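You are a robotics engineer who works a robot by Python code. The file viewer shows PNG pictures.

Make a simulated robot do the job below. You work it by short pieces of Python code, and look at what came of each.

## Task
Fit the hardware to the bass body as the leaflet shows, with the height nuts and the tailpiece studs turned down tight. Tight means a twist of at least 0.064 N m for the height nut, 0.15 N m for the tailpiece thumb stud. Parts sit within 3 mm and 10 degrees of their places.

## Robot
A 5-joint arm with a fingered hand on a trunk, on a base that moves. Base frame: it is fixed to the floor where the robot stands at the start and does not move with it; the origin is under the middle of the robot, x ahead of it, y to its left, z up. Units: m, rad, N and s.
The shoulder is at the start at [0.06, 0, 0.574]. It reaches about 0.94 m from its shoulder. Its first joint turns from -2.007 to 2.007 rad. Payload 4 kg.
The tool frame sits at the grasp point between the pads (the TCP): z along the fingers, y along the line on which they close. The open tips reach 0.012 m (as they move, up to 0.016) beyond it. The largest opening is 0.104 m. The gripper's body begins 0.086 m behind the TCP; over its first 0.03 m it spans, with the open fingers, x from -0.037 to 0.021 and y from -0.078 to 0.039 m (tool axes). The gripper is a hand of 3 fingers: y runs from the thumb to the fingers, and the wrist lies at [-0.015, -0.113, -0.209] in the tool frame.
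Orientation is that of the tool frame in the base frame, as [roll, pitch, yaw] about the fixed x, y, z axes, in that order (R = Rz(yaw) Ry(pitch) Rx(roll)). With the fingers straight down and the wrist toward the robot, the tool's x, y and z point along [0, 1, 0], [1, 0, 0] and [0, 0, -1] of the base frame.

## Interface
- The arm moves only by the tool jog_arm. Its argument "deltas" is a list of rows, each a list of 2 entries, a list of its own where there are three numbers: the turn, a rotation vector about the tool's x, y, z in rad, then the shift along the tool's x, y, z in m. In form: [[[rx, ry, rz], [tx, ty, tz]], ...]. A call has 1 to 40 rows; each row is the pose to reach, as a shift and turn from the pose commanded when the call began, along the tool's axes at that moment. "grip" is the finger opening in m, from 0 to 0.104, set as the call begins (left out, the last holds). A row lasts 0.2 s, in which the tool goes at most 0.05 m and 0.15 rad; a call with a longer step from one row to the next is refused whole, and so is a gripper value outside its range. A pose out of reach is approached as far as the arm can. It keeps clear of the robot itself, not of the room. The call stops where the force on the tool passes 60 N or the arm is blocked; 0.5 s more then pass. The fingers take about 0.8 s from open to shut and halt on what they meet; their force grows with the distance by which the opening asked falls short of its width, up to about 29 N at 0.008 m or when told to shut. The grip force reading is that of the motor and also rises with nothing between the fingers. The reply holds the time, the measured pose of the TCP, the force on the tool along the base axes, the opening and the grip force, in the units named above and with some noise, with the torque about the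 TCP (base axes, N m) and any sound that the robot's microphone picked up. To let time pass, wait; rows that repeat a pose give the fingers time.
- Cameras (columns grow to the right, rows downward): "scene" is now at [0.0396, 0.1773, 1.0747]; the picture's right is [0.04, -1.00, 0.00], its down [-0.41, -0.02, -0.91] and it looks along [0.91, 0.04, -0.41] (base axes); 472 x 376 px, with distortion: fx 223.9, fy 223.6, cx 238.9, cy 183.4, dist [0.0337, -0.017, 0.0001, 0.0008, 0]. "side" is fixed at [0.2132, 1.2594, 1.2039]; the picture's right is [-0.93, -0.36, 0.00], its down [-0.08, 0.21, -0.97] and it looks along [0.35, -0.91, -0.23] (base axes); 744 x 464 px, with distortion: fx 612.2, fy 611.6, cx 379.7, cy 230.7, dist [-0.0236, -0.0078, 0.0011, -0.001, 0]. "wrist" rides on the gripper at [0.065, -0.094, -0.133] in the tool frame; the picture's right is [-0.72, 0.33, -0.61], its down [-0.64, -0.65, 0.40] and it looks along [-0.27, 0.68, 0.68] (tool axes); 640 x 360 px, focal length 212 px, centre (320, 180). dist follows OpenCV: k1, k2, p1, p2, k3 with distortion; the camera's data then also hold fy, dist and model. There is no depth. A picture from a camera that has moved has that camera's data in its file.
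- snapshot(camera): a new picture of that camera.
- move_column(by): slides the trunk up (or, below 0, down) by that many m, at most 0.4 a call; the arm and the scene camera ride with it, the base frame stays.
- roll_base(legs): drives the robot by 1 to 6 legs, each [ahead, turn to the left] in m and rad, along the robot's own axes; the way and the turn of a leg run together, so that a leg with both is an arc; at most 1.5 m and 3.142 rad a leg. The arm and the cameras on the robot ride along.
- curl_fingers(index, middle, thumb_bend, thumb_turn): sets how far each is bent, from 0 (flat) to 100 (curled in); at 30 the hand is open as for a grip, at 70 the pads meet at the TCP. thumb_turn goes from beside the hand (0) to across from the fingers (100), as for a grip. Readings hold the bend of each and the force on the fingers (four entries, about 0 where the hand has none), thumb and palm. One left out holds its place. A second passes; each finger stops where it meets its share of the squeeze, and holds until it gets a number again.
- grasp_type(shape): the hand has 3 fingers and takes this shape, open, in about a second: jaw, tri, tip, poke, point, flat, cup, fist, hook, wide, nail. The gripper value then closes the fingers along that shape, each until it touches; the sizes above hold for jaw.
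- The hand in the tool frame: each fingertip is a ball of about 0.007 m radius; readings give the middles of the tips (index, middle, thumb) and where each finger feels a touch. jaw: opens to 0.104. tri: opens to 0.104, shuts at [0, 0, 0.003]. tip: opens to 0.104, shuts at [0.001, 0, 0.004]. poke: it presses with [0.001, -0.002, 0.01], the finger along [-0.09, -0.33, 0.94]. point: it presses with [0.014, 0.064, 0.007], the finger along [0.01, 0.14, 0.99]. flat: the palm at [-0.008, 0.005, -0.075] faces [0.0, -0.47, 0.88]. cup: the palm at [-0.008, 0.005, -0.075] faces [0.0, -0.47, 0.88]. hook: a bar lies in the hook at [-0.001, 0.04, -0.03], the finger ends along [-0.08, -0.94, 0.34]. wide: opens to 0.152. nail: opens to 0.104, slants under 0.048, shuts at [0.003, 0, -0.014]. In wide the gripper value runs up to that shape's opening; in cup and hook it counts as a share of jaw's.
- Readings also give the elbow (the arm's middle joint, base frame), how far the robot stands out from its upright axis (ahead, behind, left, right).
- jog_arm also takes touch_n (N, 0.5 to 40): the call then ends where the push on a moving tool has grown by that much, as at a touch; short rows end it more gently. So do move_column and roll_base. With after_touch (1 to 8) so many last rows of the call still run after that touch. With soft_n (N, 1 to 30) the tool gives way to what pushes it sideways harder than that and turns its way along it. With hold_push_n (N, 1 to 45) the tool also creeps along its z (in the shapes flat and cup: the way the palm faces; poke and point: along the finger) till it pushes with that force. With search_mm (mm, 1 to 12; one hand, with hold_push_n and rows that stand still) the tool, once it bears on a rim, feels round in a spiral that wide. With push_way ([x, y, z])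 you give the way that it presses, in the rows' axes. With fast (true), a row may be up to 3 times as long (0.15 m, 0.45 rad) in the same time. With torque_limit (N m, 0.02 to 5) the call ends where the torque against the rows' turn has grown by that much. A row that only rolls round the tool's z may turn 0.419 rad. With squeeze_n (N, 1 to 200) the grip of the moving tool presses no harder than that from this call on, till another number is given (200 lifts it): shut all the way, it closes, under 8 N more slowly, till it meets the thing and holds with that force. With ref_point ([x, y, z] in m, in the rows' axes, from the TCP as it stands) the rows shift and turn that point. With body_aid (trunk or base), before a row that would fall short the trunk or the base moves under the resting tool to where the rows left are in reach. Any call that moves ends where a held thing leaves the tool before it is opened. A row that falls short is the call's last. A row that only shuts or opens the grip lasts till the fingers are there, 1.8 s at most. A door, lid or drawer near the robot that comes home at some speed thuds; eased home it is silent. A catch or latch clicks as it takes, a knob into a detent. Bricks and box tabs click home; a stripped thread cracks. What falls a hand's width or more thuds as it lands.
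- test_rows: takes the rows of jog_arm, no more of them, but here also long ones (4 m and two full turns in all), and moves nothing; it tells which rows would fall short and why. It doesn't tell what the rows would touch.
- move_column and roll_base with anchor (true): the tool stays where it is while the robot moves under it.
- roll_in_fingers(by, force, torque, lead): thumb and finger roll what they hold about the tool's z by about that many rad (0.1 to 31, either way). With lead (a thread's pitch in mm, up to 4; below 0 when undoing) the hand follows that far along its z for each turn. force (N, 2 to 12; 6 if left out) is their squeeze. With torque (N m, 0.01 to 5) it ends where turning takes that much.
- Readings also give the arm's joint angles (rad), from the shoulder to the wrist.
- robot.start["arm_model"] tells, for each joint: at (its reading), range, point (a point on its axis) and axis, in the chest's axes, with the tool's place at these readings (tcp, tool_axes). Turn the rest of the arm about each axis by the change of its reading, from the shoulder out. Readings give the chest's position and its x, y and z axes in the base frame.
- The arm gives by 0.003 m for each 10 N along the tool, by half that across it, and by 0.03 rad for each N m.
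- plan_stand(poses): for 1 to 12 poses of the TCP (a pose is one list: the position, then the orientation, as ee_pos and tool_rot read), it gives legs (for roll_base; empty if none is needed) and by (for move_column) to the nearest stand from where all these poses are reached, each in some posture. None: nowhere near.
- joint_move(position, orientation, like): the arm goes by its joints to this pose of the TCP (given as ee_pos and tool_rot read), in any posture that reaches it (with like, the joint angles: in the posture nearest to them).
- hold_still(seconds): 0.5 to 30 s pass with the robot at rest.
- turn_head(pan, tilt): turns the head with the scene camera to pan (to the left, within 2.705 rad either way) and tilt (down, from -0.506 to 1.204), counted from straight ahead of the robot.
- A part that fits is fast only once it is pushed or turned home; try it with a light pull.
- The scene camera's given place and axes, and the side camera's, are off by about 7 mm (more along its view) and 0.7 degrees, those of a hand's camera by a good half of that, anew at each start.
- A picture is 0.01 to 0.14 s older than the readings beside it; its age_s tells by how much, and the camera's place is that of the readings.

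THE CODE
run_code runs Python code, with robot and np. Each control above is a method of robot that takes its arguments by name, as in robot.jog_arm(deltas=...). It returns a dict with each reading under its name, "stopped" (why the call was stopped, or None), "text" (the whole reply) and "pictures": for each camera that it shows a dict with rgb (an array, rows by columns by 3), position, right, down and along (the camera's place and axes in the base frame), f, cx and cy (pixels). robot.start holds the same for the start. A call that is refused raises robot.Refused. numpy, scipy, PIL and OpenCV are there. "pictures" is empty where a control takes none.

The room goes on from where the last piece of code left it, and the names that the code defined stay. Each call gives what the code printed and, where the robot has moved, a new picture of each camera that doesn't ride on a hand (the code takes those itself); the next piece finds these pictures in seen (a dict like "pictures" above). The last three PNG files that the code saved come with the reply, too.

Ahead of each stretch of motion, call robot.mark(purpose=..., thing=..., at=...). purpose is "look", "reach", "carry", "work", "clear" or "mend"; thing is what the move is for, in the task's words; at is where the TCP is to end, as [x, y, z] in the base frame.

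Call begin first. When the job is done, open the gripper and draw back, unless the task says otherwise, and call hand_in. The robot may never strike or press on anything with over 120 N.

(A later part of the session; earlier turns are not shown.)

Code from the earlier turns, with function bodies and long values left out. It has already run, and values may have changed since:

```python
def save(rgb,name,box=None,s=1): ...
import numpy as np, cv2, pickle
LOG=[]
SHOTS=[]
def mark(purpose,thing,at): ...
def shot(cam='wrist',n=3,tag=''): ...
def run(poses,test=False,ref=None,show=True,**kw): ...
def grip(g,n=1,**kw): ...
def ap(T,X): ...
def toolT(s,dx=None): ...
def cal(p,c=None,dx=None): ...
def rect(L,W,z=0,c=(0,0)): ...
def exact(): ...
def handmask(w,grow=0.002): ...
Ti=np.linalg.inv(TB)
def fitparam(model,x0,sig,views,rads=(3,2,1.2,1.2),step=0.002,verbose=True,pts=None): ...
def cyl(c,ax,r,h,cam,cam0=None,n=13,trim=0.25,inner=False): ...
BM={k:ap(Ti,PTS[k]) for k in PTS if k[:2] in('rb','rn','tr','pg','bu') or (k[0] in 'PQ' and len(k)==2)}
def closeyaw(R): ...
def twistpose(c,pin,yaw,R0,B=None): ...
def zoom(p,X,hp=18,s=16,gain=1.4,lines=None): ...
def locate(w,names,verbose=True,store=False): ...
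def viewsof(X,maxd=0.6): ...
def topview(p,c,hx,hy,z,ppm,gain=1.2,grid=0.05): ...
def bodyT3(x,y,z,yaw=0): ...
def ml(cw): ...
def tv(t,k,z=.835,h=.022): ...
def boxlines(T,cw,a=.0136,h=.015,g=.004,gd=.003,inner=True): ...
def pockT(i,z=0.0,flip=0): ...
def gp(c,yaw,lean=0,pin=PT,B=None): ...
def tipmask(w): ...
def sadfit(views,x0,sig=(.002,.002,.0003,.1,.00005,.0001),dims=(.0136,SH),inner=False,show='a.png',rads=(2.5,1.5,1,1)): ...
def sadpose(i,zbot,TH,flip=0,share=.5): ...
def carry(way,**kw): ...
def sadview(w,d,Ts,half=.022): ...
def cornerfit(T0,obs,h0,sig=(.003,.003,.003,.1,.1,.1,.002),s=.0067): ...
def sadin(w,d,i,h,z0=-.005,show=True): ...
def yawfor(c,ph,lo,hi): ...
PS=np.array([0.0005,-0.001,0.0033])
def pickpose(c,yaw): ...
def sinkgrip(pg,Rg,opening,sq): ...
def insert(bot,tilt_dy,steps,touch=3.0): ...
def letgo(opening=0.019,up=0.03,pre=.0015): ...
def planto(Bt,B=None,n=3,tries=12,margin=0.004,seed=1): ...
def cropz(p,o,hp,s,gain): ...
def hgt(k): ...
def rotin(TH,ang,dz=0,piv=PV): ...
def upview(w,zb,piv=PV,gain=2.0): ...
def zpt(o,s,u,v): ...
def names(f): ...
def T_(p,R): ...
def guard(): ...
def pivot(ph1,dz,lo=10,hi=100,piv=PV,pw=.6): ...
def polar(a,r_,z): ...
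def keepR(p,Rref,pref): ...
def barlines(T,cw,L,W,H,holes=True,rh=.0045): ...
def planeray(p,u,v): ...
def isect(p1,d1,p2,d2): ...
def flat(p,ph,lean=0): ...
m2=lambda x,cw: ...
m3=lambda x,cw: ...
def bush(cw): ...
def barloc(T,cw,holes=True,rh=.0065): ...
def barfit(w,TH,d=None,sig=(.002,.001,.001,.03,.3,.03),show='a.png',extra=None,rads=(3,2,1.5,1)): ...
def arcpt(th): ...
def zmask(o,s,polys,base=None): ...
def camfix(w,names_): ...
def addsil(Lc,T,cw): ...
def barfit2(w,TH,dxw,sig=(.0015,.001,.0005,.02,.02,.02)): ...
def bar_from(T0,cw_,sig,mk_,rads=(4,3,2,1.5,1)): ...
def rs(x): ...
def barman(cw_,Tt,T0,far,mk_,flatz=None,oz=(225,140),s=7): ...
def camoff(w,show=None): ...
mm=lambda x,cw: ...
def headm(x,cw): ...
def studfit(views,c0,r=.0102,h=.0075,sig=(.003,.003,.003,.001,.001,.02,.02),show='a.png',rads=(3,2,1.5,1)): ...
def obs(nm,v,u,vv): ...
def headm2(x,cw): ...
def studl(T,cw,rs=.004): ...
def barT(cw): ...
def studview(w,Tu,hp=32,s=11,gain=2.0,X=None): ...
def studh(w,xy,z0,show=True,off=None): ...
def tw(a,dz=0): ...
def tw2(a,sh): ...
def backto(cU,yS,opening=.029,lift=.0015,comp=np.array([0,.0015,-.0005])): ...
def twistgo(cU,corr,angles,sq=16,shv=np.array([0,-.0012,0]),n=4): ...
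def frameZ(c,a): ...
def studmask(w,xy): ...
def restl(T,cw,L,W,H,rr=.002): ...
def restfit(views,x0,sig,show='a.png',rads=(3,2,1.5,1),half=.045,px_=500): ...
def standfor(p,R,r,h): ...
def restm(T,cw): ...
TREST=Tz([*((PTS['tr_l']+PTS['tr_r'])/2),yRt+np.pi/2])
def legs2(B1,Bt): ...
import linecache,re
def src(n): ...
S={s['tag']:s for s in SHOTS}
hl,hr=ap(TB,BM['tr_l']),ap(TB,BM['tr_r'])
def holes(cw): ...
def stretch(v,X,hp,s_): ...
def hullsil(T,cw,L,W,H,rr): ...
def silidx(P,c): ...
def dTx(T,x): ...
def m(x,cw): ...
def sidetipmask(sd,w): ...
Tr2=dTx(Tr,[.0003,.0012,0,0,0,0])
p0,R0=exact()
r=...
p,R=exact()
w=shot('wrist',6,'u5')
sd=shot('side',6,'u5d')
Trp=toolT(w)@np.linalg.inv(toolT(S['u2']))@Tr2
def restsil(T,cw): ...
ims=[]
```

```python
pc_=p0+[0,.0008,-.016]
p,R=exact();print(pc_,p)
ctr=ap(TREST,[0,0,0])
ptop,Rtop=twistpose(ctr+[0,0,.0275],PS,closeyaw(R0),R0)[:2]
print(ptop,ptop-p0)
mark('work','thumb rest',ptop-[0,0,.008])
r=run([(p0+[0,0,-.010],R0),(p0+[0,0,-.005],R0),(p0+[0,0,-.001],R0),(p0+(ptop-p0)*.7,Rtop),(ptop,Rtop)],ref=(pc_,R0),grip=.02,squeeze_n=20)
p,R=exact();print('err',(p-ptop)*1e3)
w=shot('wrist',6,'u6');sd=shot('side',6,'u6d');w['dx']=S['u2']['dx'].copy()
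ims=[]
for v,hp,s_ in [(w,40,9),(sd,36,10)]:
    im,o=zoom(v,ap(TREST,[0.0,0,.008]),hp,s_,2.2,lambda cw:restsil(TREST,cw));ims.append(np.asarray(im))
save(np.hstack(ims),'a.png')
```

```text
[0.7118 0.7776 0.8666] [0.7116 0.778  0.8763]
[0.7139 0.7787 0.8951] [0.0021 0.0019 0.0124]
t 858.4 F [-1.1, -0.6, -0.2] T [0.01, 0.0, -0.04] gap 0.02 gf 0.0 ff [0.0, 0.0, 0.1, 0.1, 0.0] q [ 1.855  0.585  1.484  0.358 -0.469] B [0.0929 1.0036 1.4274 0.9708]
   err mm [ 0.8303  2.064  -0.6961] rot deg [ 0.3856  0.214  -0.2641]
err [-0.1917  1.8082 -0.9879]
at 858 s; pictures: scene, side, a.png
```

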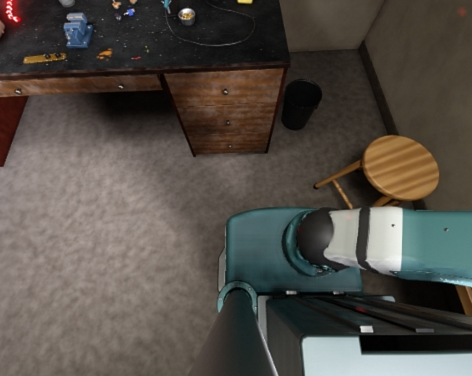

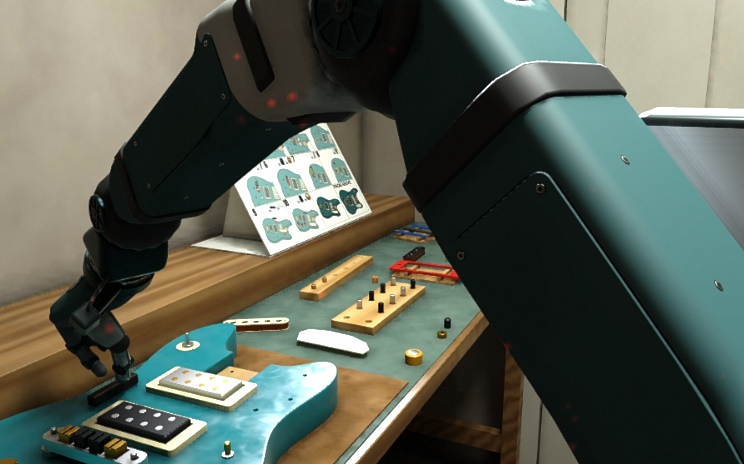

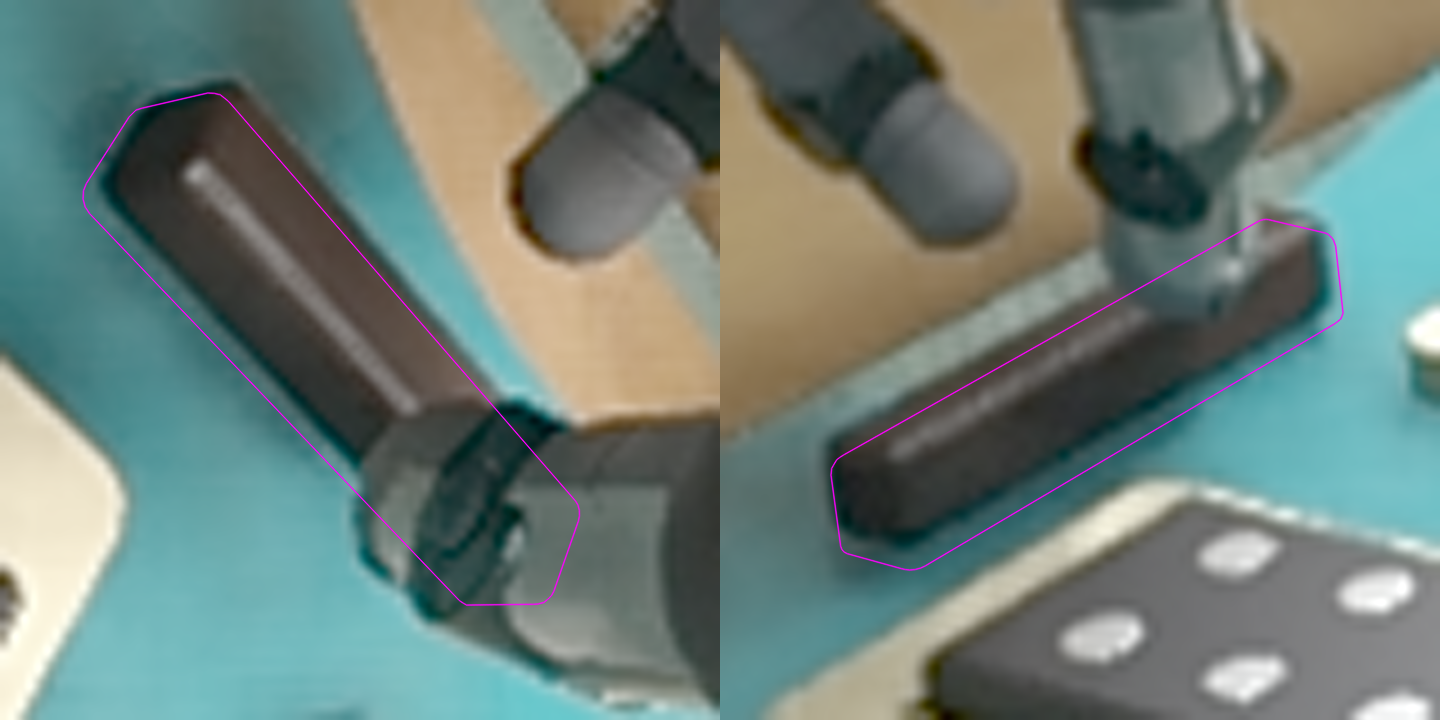

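```python
p0,R0=exact()
zs=[0,0,.003,.006,.009,.012,.015,.018,.021,.023]
r=run([(p0+[-.0005*min(1,k),-.001*min(1,k),-z],R0) for k,z in enumerate(zs)],ref=(p0,R0),grip=0,touch_n=27,squeeze_n=20)
p,R=exact();print((p-p0)*1e3,r['stopped'])
print([l for l in r['text'].split('\n') if 'heard' in l])
w=shot('wrist',6,'u7');sd=shot('side',6,'u7d');w['dx']=S['u2']['dx'].copy()
ims=[]
for v,hp,s_ in [(w,40,9),(sd,36,10)]:
    im,o=zoom(v,ap(TREST,[0.0,0,.008]),hp,s_,2.2,lambda cw:restsil(TREST,cw));ims.append(np.asarray(im))
save(np.hstack(ims),'a.png')
```

```text
t 861.6 F [-1.1, 0.6, 2.5] T [0.01, 0.04, 0.01] gap 0.0 gf 19.7 ff [0.1, 0.1, 0.0, 0.0, 0.0] q [ 1.855  0.592  1.496  0.318 -0.468] B [0.0926 1.0037 1.4274 0.9705]
   >> heard: snap | stopped in row 10: the force on the tool changed by as much as was asked; the commanded pose now lies on the row's line, as far along as the tool got
   err mm [ 1.822   0.2559 18.2918] rot deg [-0.3651 -1.1559 -0.1451]
[ 2.1779 -0.8795 -5.4246] stopped in row 10: the force on the tool changed by as much as was asked; the commanded pose now lies on the row's line, as far along as the tool got
['heard: snap']
at 862 s; pictures: scene, side, a.png
```

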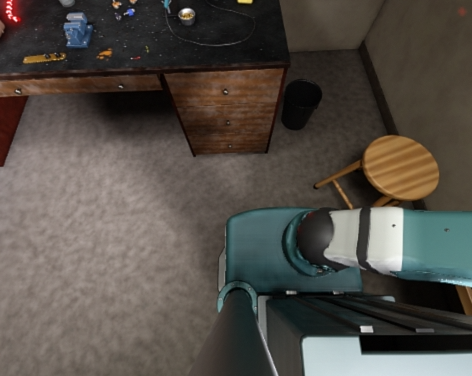

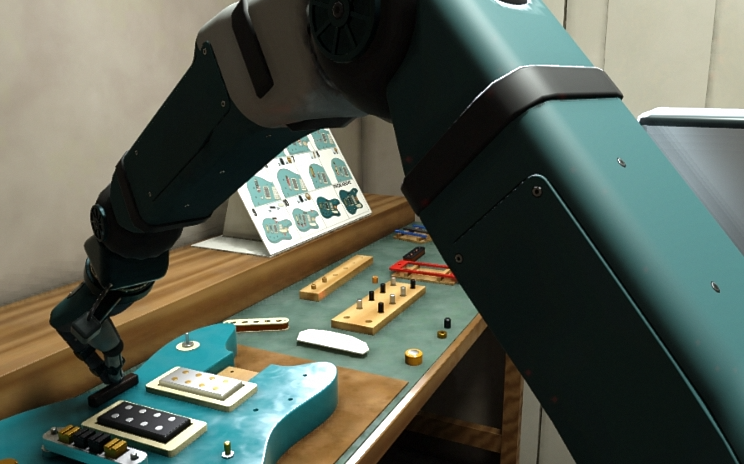

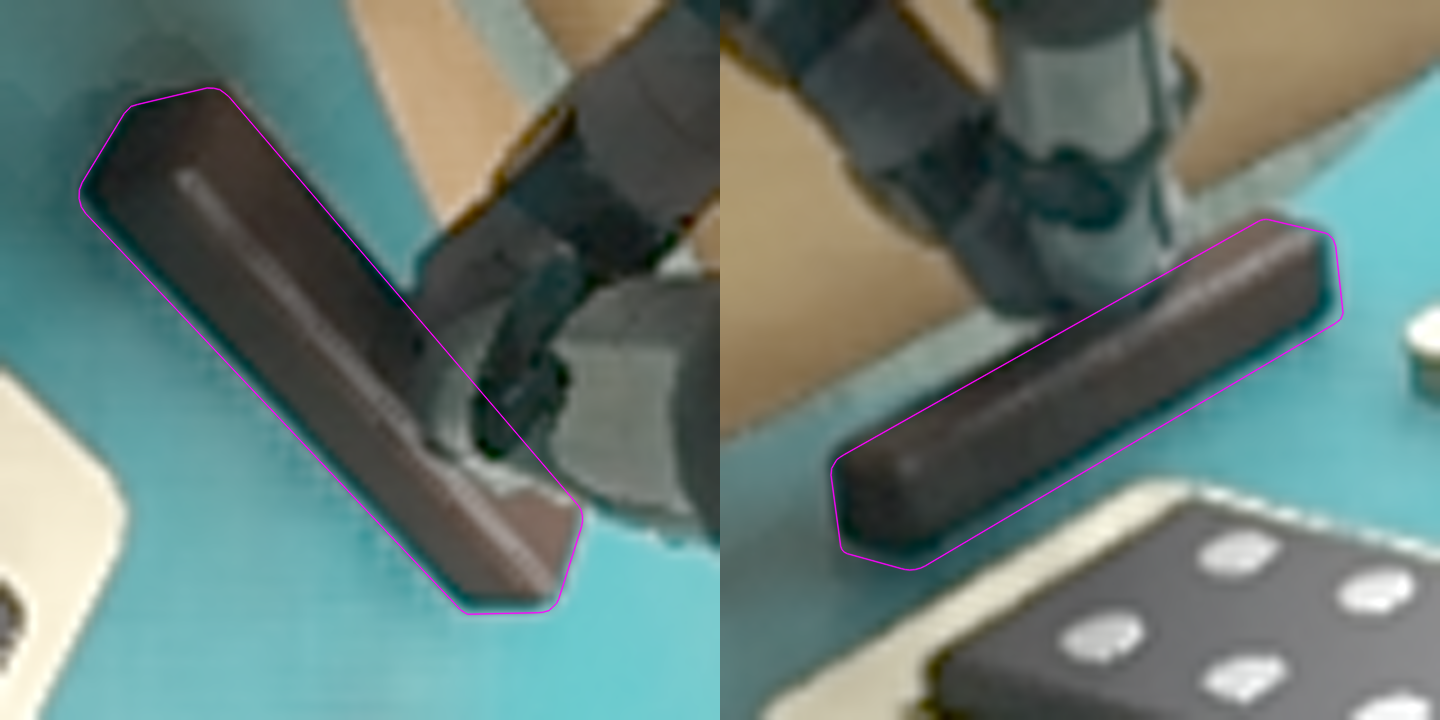

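```python
for e in LOG:
    t=e['text'] if isinstance(e,dict) else str(e)
    if 'heard' in t: print([l for l in t.split('\n') if l.startswith(('t:','heard','ee_pos','contact_force'))])
Tr0=TREST.copy();cache={}
for wv,dv in[(S['u2'],S['u2d'])]: pass
S={s['tag']:s for s in SHOTS}
for tag in['u6','u7']:
    wv,dv=S[tag],S[tag+'d'];cache={}
    V=[(cal(dv),sidetipmask(dv,wv),1),(cal(wv),tipmask(wv)|handmask(wv),1)]
    x=fitparam(m,np.array([0,0,.001,0,0,0,.0638,.012,.0112,.002]),[.001,.001,.002,.005,.03,.005,.0005,.0005,.001,.0003],V,rads=(2.5,2,1.5,1),step=.001)
save(np.hstack([stretch(S['u7d'],ap(TREST,[0,0,.005]),32,11)[0],stretch(S['u7'],ap(TREST,[0,0,.005]),32,11)[0]]),'b.png')
```

```text
['t: 112.0', 'ee_pos: [0.6349, 0.8187, 0.8797]', 'contact_force: [-4.4, 1.1, 20.8]', 'heard: snap']
['t: 148.8', 'ee_pos: [0.6275, 0.7326, 0.8816]', 'contact_force: [-0.5, 0.2, 19.8]', 'heard: snap']
['t: 861.6', 'ee_pos: [0.715, 0.7798, 0.8894]', 'contact_force: [-1.1, 0.6, 2.5]', 'heard: snap']
   n 212 med px 0.09 x [  0.94   0.04   2.24  -1.28 -17.65   1.09  63.82  11.61  12.09   1.95] +- [0.18 0.16 0.17 4.95 4.69 4.28 0.31 0.23 0.22 0.27]
   n 222 med px 0.09 x [ 1.38  0.95  1.64 -1.5  -9.69  0.86 63.71 11.63 12.13  1.99] +- [0.18 0.15 0.17 4.95 4.42 3.89 0.3  0.23 0.22 0.27]
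at 862 s; pictures: b.png
```

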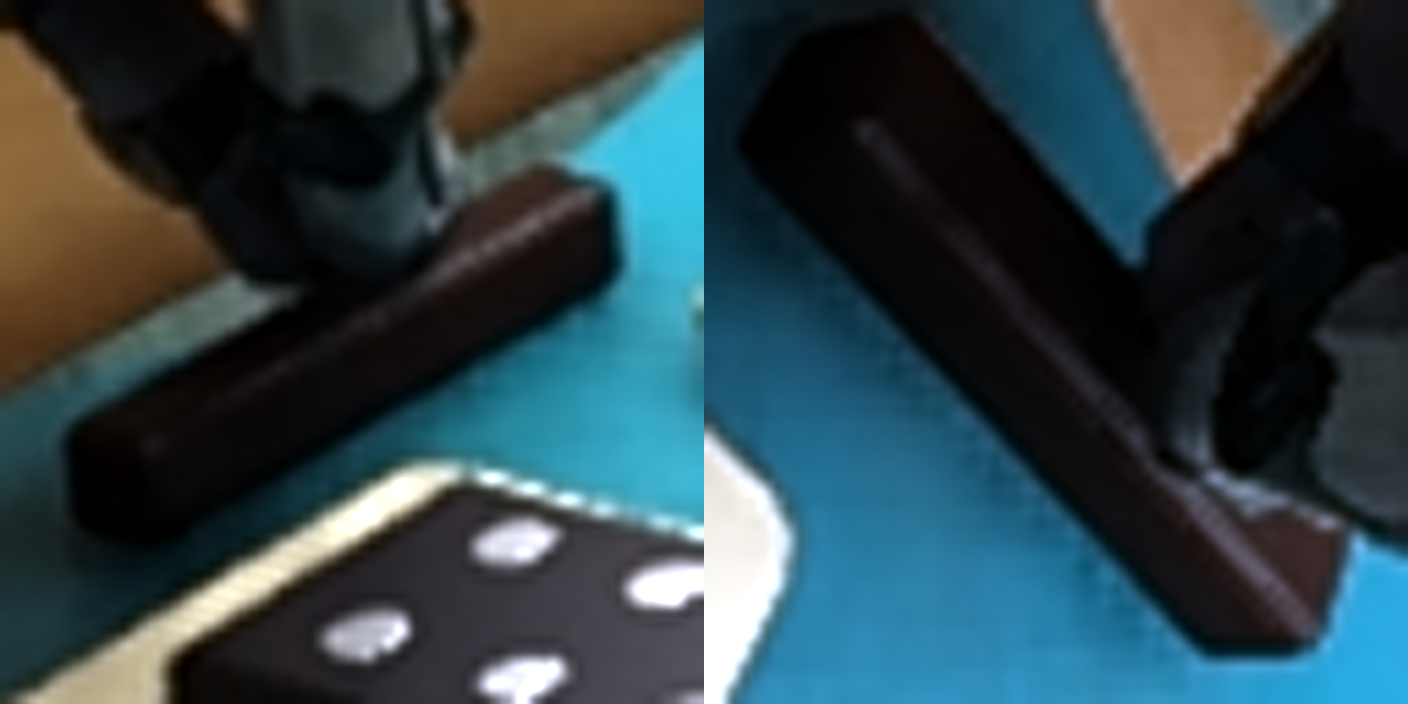

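```python
for tag in['u6','u7']:
    wv,dv=S[tag],S[tag+'d'];cache={}
    V=[(cal(dv),sidetipmask(dv,wv),1)]
    x=fitparam(m,np.array([0,0,.001,0,0,0,.0638,.012,.0112,.002]),[.0002,.0002,.002,.005,.03,.005,.0005,.0005,.001,.0003],V,rads=(2.5,2,1.5,1),step=.001)
# wrist only, located from the pickups' pole pieces
print(list(BM.keys()))
w=S['u7'];locate(w,['P0','P1','P2','P3','P4','P5','P6','P7','Q0','Q1','Q2','Q3','Q4','Q5','Q6','Q7']) 
cache={};V=[(cal(w),tipmask(w)|handmask(w),1)]
x=fitparam(m,np.array([0,0,.001,0,0,0,.0638,.012,.0112,.002]),[.0002,.0002,.002,.005,.03,.005,.0005,.0005,.001,.0003],V,rads=(2.5,2,1.5,1),step=.001)
print(ap(Ti@toolT(w),np.array(w['state']['fingertips'])[[0,2]])*1e3)
```

```text
n 125 med px 0.10 x [  0.33  -0.3    2.02   1.13 -15.65   0.18  63.66  12.    12.12   2.  ] +- [0.15 0.17 0.17 4.97 4.83 4.69 0.35 0.35 0.25 0.27]
   n 125 med px 0.07 x [ 0.24 -0.21  0.91  0.59 -8.52  0.22 63.63 11.99 12.19  2.  ] +- [0.15 0.16 0.17 4.97 4.42 4.67 0.34 0.33 0.25 0.27]
['rb_nl', 'rb_nr', 'rb_fl', 'rb_fr', 'rn_nl', 'rn_nr', 'rn_fl', 'rn_fr', 'tr_l', 'tr_r', 'pg_a', 'pg_b', 'pg_c', 'bu_n', 'bu_f', 'P0', 'P1', 'P2', 'P3', 'P4', 'P5', 'P6', 'P7', 'Q0', 'Q1', 'Q2', 'Q3', 'Q4', 'Q5', 'Q6', 'Q7']
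     P1 [ 0.  -2.6] -5
     P2 [-2.2 -1.3] 2
     P3 [1.3 0.5] 5
     P6 [-2.4 -0.9] 4
     P7 [-2.4 -0.9] 3
     Q0 [-1.8  1.2] 38
     Q4 [-1.3  0.6] 39
   located 2 dx [-0.21  1.34 -0.33] res 0.41
   n 101 med px 0.06 x [ 0.35 -0.3   2.44  0.84  2.68 -5.85 64.91 11.89 11.41  1.8 ] +- [0.17 0.18 0.32 4.98 7.79 4.6  0.4  0.3  0.36 0.28]
[[ 91.0763 -40.6478  20.6066]
 [ 83.7385 -43.469   23.8061]]
at 862 s; pictures: none, as the robot has not moved
```

```python
pcmd=p0+[-.0005,-.001,-.0054]
pg_,Rg_=twistpose(ctr+[-.0005,0,.0112],PS,closeyaw(R0),R0)[:2]
mark('work','thumb rest',pg_)
r=run([(pcmd+[0,0,.002],R0),(pcmd+[0,0,.001],R0),(pcmd+(pg_-pcmd)*.5,Rg_),(pg_,Rg_)],ref=(pcmd,R0),grip=.022)
r=grip(0,n=3,squeeze_n=7)
p0,R0=exact()
r=run([(p0+[0,0,z],R0) for z in(.001,.002,.003,.0035,.0035,.0035)],ref=(p0,R0))
p,R=exact();print((p-p0)*1e3)
sd=shot('side',8,'u8d');w=shot('wrist',4,'u8')
cache={};V=[(cal(sd),sidetipmask(sd,w),1)]
x=fitparam(m,np.array([0,0,.001,0,0,0,.0638,.012,.0122,.002]),[.0002,.0002,.002,.005,.03,.005,.0005,.0005,.0003,.0003],V,rads=(2.5,2,1.5,1),step=.001)
im,o=zoom(sd,ap(TREST,[0.0,0,.008]),36,10,2.2,lambda cw:restsil(TREST,cw));save(im,'a.png')
```

```text
t 862.9 F [-1.1, -0.1, 0.1] T [0.03, 0.01, 0.0] gap 0.0221 gf 0.0 ff [0.0, 0.0, 0.0, 0.0, 0.1] q [ 1.857  0.607  1.503  0.297 -0.469] B [0.0929 1.0036 1.4273 0.9709]
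   err mm [ 2.8134 -0.819  -0.0935] rot deg [-0.1794 -1.0575 -0.1182]
t 865.0 F [1.3, -1.0, 0.0] T [-0.01, 0.01, -0.03] gap 0.0082 gf 7.4 ff [6.1, 0.1, 0.1, 0.1, 6.0] q [ 1.857  0.607  1.503  0.295 -0.469] B [0.0929 1.0035 1.4272 0.9709]
   >> mean force: [-0.01, -0.54, 0.19] | touch: [[0.0017, 0.0033, 0.0042], -, [-0.0001, -0.0103, 0.0027]]
   tips [[0.0018, 0.0072, 0.004], [-0.0093, -0.0034, -0.0538], [-0.0002, -0.0161, 0.0034]] ff [6.1, 0.1, 0.1, 0.1, 6.0, 0.0]
t 866.4 F [-0.7, 0.3, -5.4] T [0.0, 0.0, 0.0] gap 0.0071 gf 7.1 ff [5.4, 0.0, 0.1, 0.0, 5.7] q [ 1.857  0.606  1.501  0.3   -0.469] B [0.0932 1.0035 1.4274 0.9708]
   >> mean force: [-0.59, 0.3, -5.11] | touch: [[0.002, 0.0016, 0.0046], -, [0.0015, -0.0095, 0.0026]]
   err mm [ 0.3729 -0.2562 -1.7242] rot deg [0.0291 0.0339 0.0045]
[0.2285 0.2289 1.3211]
   n 78 med px 0.11 x [  0.33  -0.29   1.02   0.85 -10.25   0.39  63.63  11.9   12.17   2.07] +- [0.15 0.17 0.17 4.97 5.34 4.7  0.35 0.35 0.2  0.26]
at 866 s; pictures: scene, side, a.png
```

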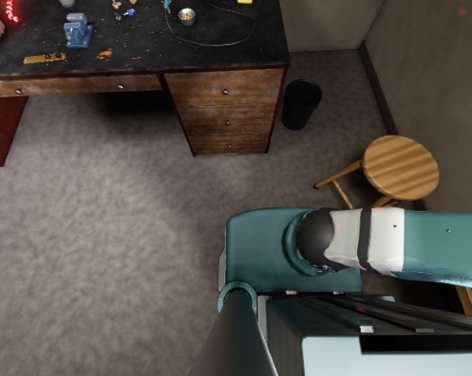

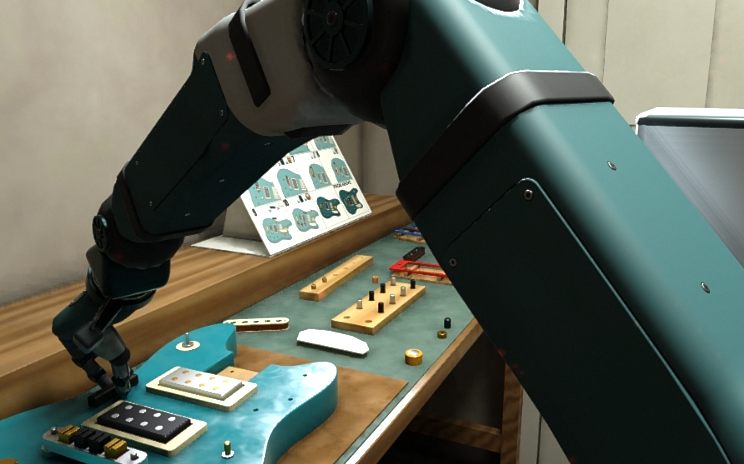

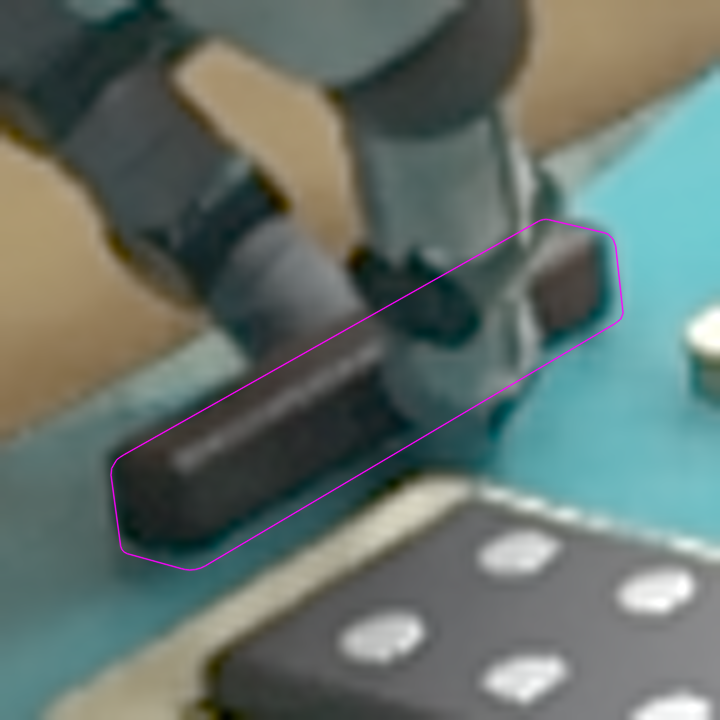

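```python
CMD=(p0+[0,0,.0035],R0)
X=np.array([.58,.485,.829]);vs=viewsof(X,.8);print(vs[:40])
byid={s['id']:s for s in SHOTS}
sel=[byid[v[1]] for v in vs[:12]]
ims=[topview(s,X,.085,.085,.829,2200,gain=1.0,grid=.05) for s in sel]
for im,s in zip(ims,sel): cv2.putText(im,s['tag']+' '+str(s['id']),(100,360),0,.7,(255,0,255),2)
save(np.vstack([np.hstack(ims[i:i+4]) for i in(0,4,8)]),'a.png')
```

```text
[(np.float64(0.42), 169, 'sa1', 'wrist'), (np.float64(1.16), 7, 'h1', 'wrist'), (np.float64(1.52), 114, 'n2d', 'wrist'), (np.float64(1.87), 267, 'u1', 'wrist'), (np.float64(1.87), 269, 'u1b', 'wrist')]
Traceback (most recent call last):
  File "code314", line 8, in <module>
    save(np.vstack([np.hstack(ims[i:i+4]) for i in(0,4,8)]),'a.png')
                    ~~~~~~~~~^^^^^^^^^^^^
ValueError: need at least one array to concatenate
at 866 s; pictures: none, as the robot has not moved
```

```python
print(viewsof(X,1.2)[:30])
S={s['tag']:s for s in SHOTS}
sel=[S[t] for t in['sa1','h1','n2d','u1b','u0s','u1db']]
ims=[topview(s,X,.085,.085,.829,2900,gain=.9,grid=.05) for s in sel]
for im,s in zip(ims,sel): cv2.putText(im,s['tag']+' '+str(s['id']),(100,480),0,.7,(255,0,255),2)
save(np.vstack([np.hstack(ims[i:i+3]) for i in(0,3)]),'a.png')
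save(S['sa1']['rgb'],'b.png',s=2)
save(np.hstack([np.asarray(zoom(S[t],X,50,7,1.)[0]) for t in['u1db','u0d']]),'c.png')
```

```text
[(np.float64(0.42), 169, 'sa1', 'wrist'), (np.float64(1.16), 7, 'h1', 'wrist'), (np.float64(1.49), 1, '', 'side'), (np.float64(1.49), 5, 'handL', 'side'), (np.float64(1.49), 11, 'side_bp1', 'side'), (np.float64(1.49), 13, 'tipshape', 'side'), (np.float64(1.49), 15, 'side_bp3', 'side'), (np.float64(1.49), 20, 'side_bp7', 'side'), (np.float64(1.49), 22, 'side_bp8', 'side'), (np.float64(1.49), 24, 'side_bp9', 'side'), (np.float64(1.49), 26, 'side_bp10', 'side'), (np.float64(1.49), 28, 'side_cp1', 'side'), (np.float64(1.49), 31, 'side_cp3', 'side'), (np.float64(1.49), 33, 'side_cp4', 'side'), (np.float64(1.49), 35, 'side_cp5', 'side'), (np.float64(1.49), 37, 'side_cp6', 'side'), (np.float64(1.49), 39, 'side_cp7', 'side'), (np.float64(1.49), 41, 'side_cp8', 'side'), (np.float64(1.49), 43, 'side_rb1', 'side'), (np.float64(1.49), 47, 'side_rb4', 'side'), (np.float64(1.49), 49, 'side_rb5', 'side'), (np.float64(1.49), 51, 'side_rb6', 'side'), (np.float64(1.49), 53, 'side_rb7', 'side'), (np.float64(1.49), 55, 'side_rb8', 'side'), (np.float64(1.49), 57, 'side_rb9', 'side'), (np.float64(1.49), 59, 'side_rb10', 'side'), (np.float64(1.49), 61, 'side_rb11', 'side'), (np.float64(1.49), 63, 'side_ra1', 'side'), (np.float64(1.49), 66, 'side_ra3', 'side'), (np.float64(1.49), 68, 'side_ra4', 'side')]
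at 866 s; pictures: a.png, b.png, c.png
```

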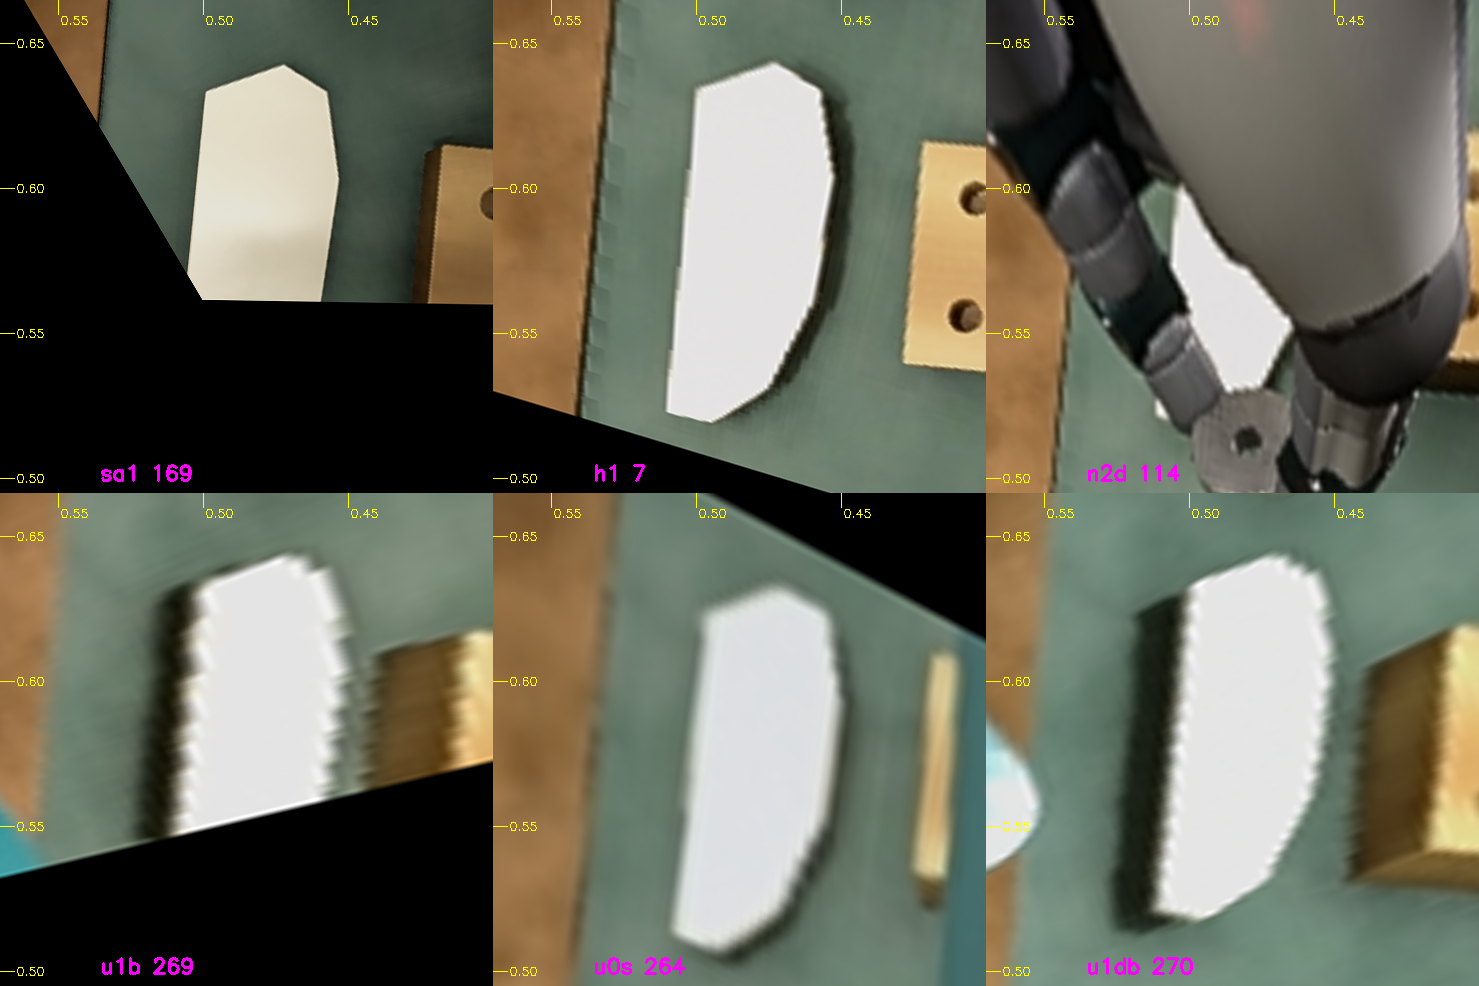

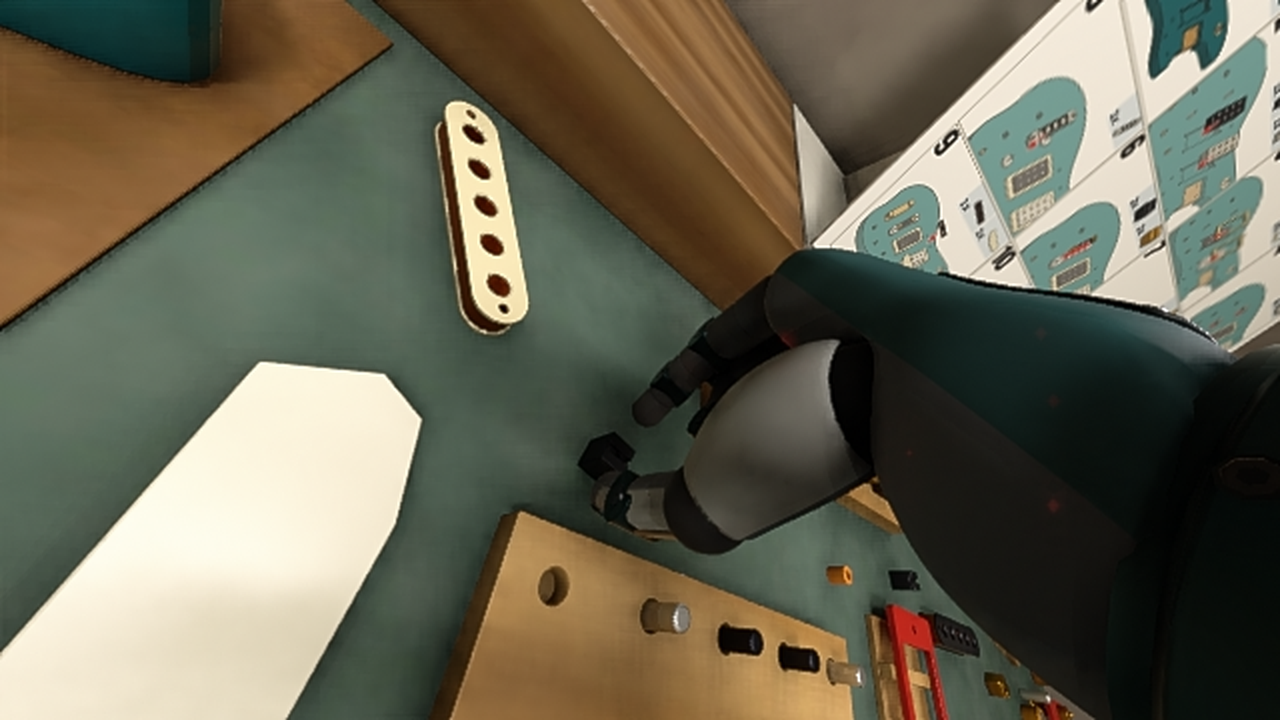

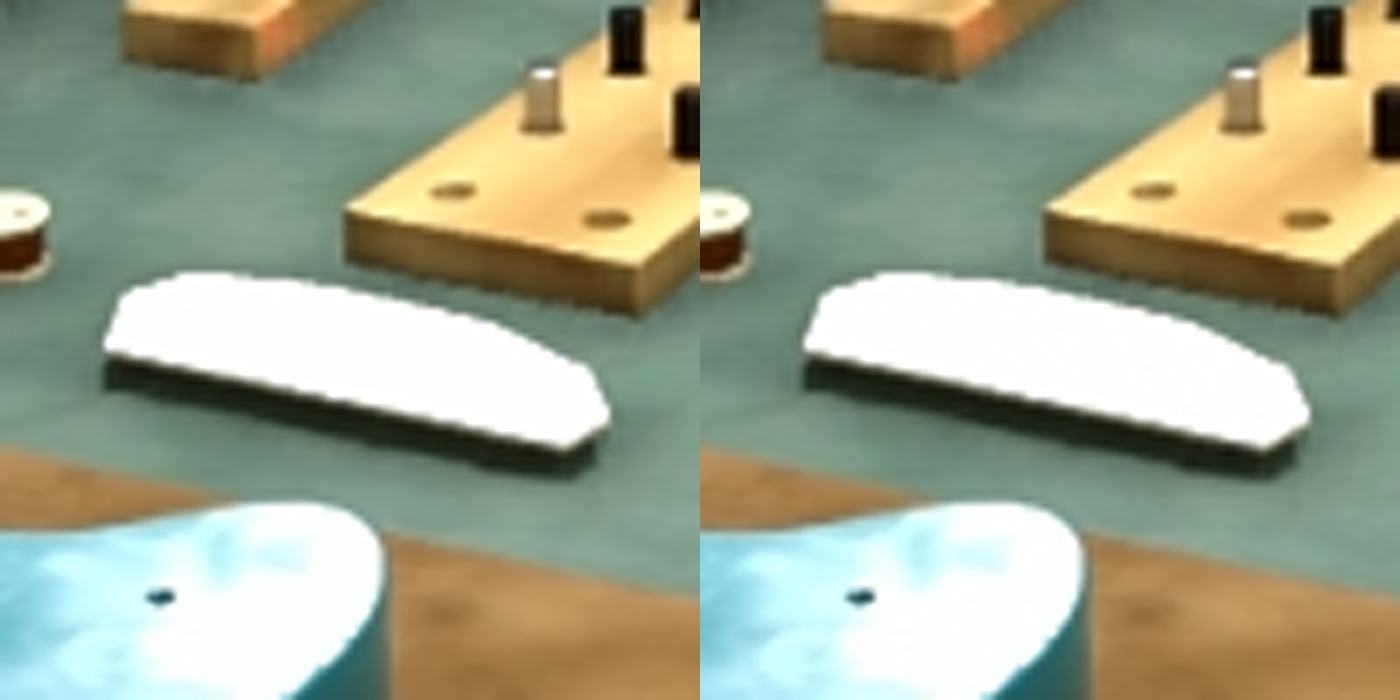

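```python
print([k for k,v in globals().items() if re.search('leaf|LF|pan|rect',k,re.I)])
for Xl,nm in[(np.array([.79,-.05,.93]),'right end'),(np.array([.79,.12,.92]),'mid')]:
    print(nm,viewsof(Xl,.7)[:25])
S={s['tag']:s for s in SHOTS}
print([(s['id'],s['tag']) for s in SHOTS if s['cam']!='side'][:400])
```

```text
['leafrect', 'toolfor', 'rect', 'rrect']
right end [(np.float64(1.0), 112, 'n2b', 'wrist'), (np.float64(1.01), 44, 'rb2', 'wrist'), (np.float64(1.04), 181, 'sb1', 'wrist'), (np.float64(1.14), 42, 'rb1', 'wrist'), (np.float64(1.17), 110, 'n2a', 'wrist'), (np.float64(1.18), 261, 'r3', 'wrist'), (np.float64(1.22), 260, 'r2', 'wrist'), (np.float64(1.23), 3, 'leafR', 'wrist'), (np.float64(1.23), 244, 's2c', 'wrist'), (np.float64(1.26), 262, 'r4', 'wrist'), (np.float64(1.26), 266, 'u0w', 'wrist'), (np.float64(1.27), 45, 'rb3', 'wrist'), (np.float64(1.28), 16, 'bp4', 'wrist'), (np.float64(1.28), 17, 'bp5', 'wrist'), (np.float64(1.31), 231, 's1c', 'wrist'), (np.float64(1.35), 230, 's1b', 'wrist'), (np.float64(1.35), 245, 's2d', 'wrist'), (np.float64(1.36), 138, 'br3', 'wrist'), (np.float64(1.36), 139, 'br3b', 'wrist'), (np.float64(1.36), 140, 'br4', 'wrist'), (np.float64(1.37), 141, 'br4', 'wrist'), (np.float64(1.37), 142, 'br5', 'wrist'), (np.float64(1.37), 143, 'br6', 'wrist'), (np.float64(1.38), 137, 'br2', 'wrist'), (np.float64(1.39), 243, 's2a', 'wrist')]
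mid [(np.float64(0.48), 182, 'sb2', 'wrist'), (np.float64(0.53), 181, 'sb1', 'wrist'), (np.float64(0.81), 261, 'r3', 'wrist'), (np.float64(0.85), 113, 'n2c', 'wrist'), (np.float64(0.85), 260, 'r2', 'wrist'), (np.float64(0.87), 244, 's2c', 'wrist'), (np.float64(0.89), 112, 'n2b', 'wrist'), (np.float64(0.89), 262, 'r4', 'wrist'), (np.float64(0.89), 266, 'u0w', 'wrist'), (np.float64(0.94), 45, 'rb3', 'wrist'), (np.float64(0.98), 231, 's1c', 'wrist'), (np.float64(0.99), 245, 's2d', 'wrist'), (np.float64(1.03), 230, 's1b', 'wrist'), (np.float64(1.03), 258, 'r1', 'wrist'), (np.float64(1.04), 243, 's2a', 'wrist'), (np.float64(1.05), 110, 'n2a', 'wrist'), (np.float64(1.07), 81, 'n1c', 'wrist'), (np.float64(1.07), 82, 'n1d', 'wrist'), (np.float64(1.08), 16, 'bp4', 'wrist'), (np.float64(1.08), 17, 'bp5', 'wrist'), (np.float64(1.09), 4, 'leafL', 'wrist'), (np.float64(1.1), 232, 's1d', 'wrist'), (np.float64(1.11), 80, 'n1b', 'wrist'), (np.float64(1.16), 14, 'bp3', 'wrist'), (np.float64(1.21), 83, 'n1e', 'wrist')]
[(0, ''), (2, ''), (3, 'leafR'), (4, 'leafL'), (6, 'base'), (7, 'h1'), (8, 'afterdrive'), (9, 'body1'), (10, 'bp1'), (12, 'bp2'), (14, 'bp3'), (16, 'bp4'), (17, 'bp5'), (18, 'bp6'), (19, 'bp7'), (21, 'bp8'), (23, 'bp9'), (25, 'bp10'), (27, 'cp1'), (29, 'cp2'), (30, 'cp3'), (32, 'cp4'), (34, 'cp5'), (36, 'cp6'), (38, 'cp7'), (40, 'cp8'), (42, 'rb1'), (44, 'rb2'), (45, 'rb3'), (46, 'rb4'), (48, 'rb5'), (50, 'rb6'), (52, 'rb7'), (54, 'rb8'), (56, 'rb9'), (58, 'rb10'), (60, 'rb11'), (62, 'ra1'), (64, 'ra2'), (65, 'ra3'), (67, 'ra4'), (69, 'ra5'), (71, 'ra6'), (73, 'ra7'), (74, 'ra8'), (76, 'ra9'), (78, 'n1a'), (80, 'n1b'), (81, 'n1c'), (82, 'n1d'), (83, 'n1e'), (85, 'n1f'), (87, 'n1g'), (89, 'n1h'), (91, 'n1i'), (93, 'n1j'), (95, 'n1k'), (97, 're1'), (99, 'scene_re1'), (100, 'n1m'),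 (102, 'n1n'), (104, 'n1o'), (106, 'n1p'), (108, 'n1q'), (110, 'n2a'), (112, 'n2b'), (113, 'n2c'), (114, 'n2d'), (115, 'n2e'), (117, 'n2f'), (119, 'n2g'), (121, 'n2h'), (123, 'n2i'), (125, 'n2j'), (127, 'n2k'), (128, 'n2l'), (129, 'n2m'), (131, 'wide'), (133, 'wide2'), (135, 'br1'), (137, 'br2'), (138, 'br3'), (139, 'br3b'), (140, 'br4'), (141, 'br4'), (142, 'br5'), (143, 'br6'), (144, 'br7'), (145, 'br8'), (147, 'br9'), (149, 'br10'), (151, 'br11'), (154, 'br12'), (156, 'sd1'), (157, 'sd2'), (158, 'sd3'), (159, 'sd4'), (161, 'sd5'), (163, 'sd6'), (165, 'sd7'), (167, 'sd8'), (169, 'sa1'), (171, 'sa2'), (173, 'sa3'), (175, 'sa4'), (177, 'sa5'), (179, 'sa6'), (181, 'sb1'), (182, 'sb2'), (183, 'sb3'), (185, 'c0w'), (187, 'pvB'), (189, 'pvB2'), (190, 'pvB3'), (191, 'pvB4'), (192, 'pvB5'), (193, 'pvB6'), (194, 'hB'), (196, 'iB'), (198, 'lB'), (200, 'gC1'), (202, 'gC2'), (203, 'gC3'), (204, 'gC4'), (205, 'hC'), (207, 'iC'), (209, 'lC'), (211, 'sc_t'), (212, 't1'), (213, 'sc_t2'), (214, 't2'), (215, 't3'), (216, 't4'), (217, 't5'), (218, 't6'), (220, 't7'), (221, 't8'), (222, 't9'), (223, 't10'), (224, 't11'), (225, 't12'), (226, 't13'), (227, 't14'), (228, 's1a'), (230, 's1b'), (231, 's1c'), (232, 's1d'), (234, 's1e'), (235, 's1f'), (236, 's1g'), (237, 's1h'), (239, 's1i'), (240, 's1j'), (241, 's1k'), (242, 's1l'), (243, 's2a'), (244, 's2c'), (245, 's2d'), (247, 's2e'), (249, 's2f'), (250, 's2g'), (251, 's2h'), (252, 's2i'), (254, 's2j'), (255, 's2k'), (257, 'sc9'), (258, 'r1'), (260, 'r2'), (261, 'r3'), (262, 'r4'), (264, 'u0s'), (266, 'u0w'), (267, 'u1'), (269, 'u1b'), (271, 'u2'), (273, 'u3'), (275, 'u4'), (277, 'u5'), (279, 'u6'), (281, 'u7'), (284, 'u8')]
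at 866 s; pictures: none, as the robot has not moved
```

```python
print(src('leafrect'));print(src('rect') if callable(rect) else rect.shape)
tags=['leafR','leafL','sb1','sb2','r3','r2','n2b','n2c','rb2','s2c','r1','rb1']
ims=[np.asarray(S[t]['rgb']).astype(np.uint8).copy() for t in tags]
for im,t in zip(ims,tags): cv2.putText(im,t,(10,30),0,1,(255,0,255),2)
save(np.vstack([np.hstack(ims[i:i+3]) for i in(0,3,6,9)]),'a.png')
```

```text
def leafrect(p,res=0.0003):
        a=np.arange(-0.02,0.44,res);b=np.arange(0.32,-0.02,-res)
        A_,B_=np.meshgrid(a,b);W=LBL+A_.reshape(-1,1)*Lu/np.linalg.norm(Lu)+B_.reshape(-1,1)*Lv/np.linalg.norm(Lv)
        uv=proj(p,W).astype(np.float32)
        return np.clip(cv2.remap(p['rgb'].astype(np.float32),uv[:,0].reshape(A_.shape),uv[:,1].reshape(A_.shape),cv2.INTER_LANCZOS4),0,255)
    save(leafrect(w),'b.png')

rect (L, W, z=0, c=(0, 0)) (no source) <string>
at 866 s; pictures: a.png
```

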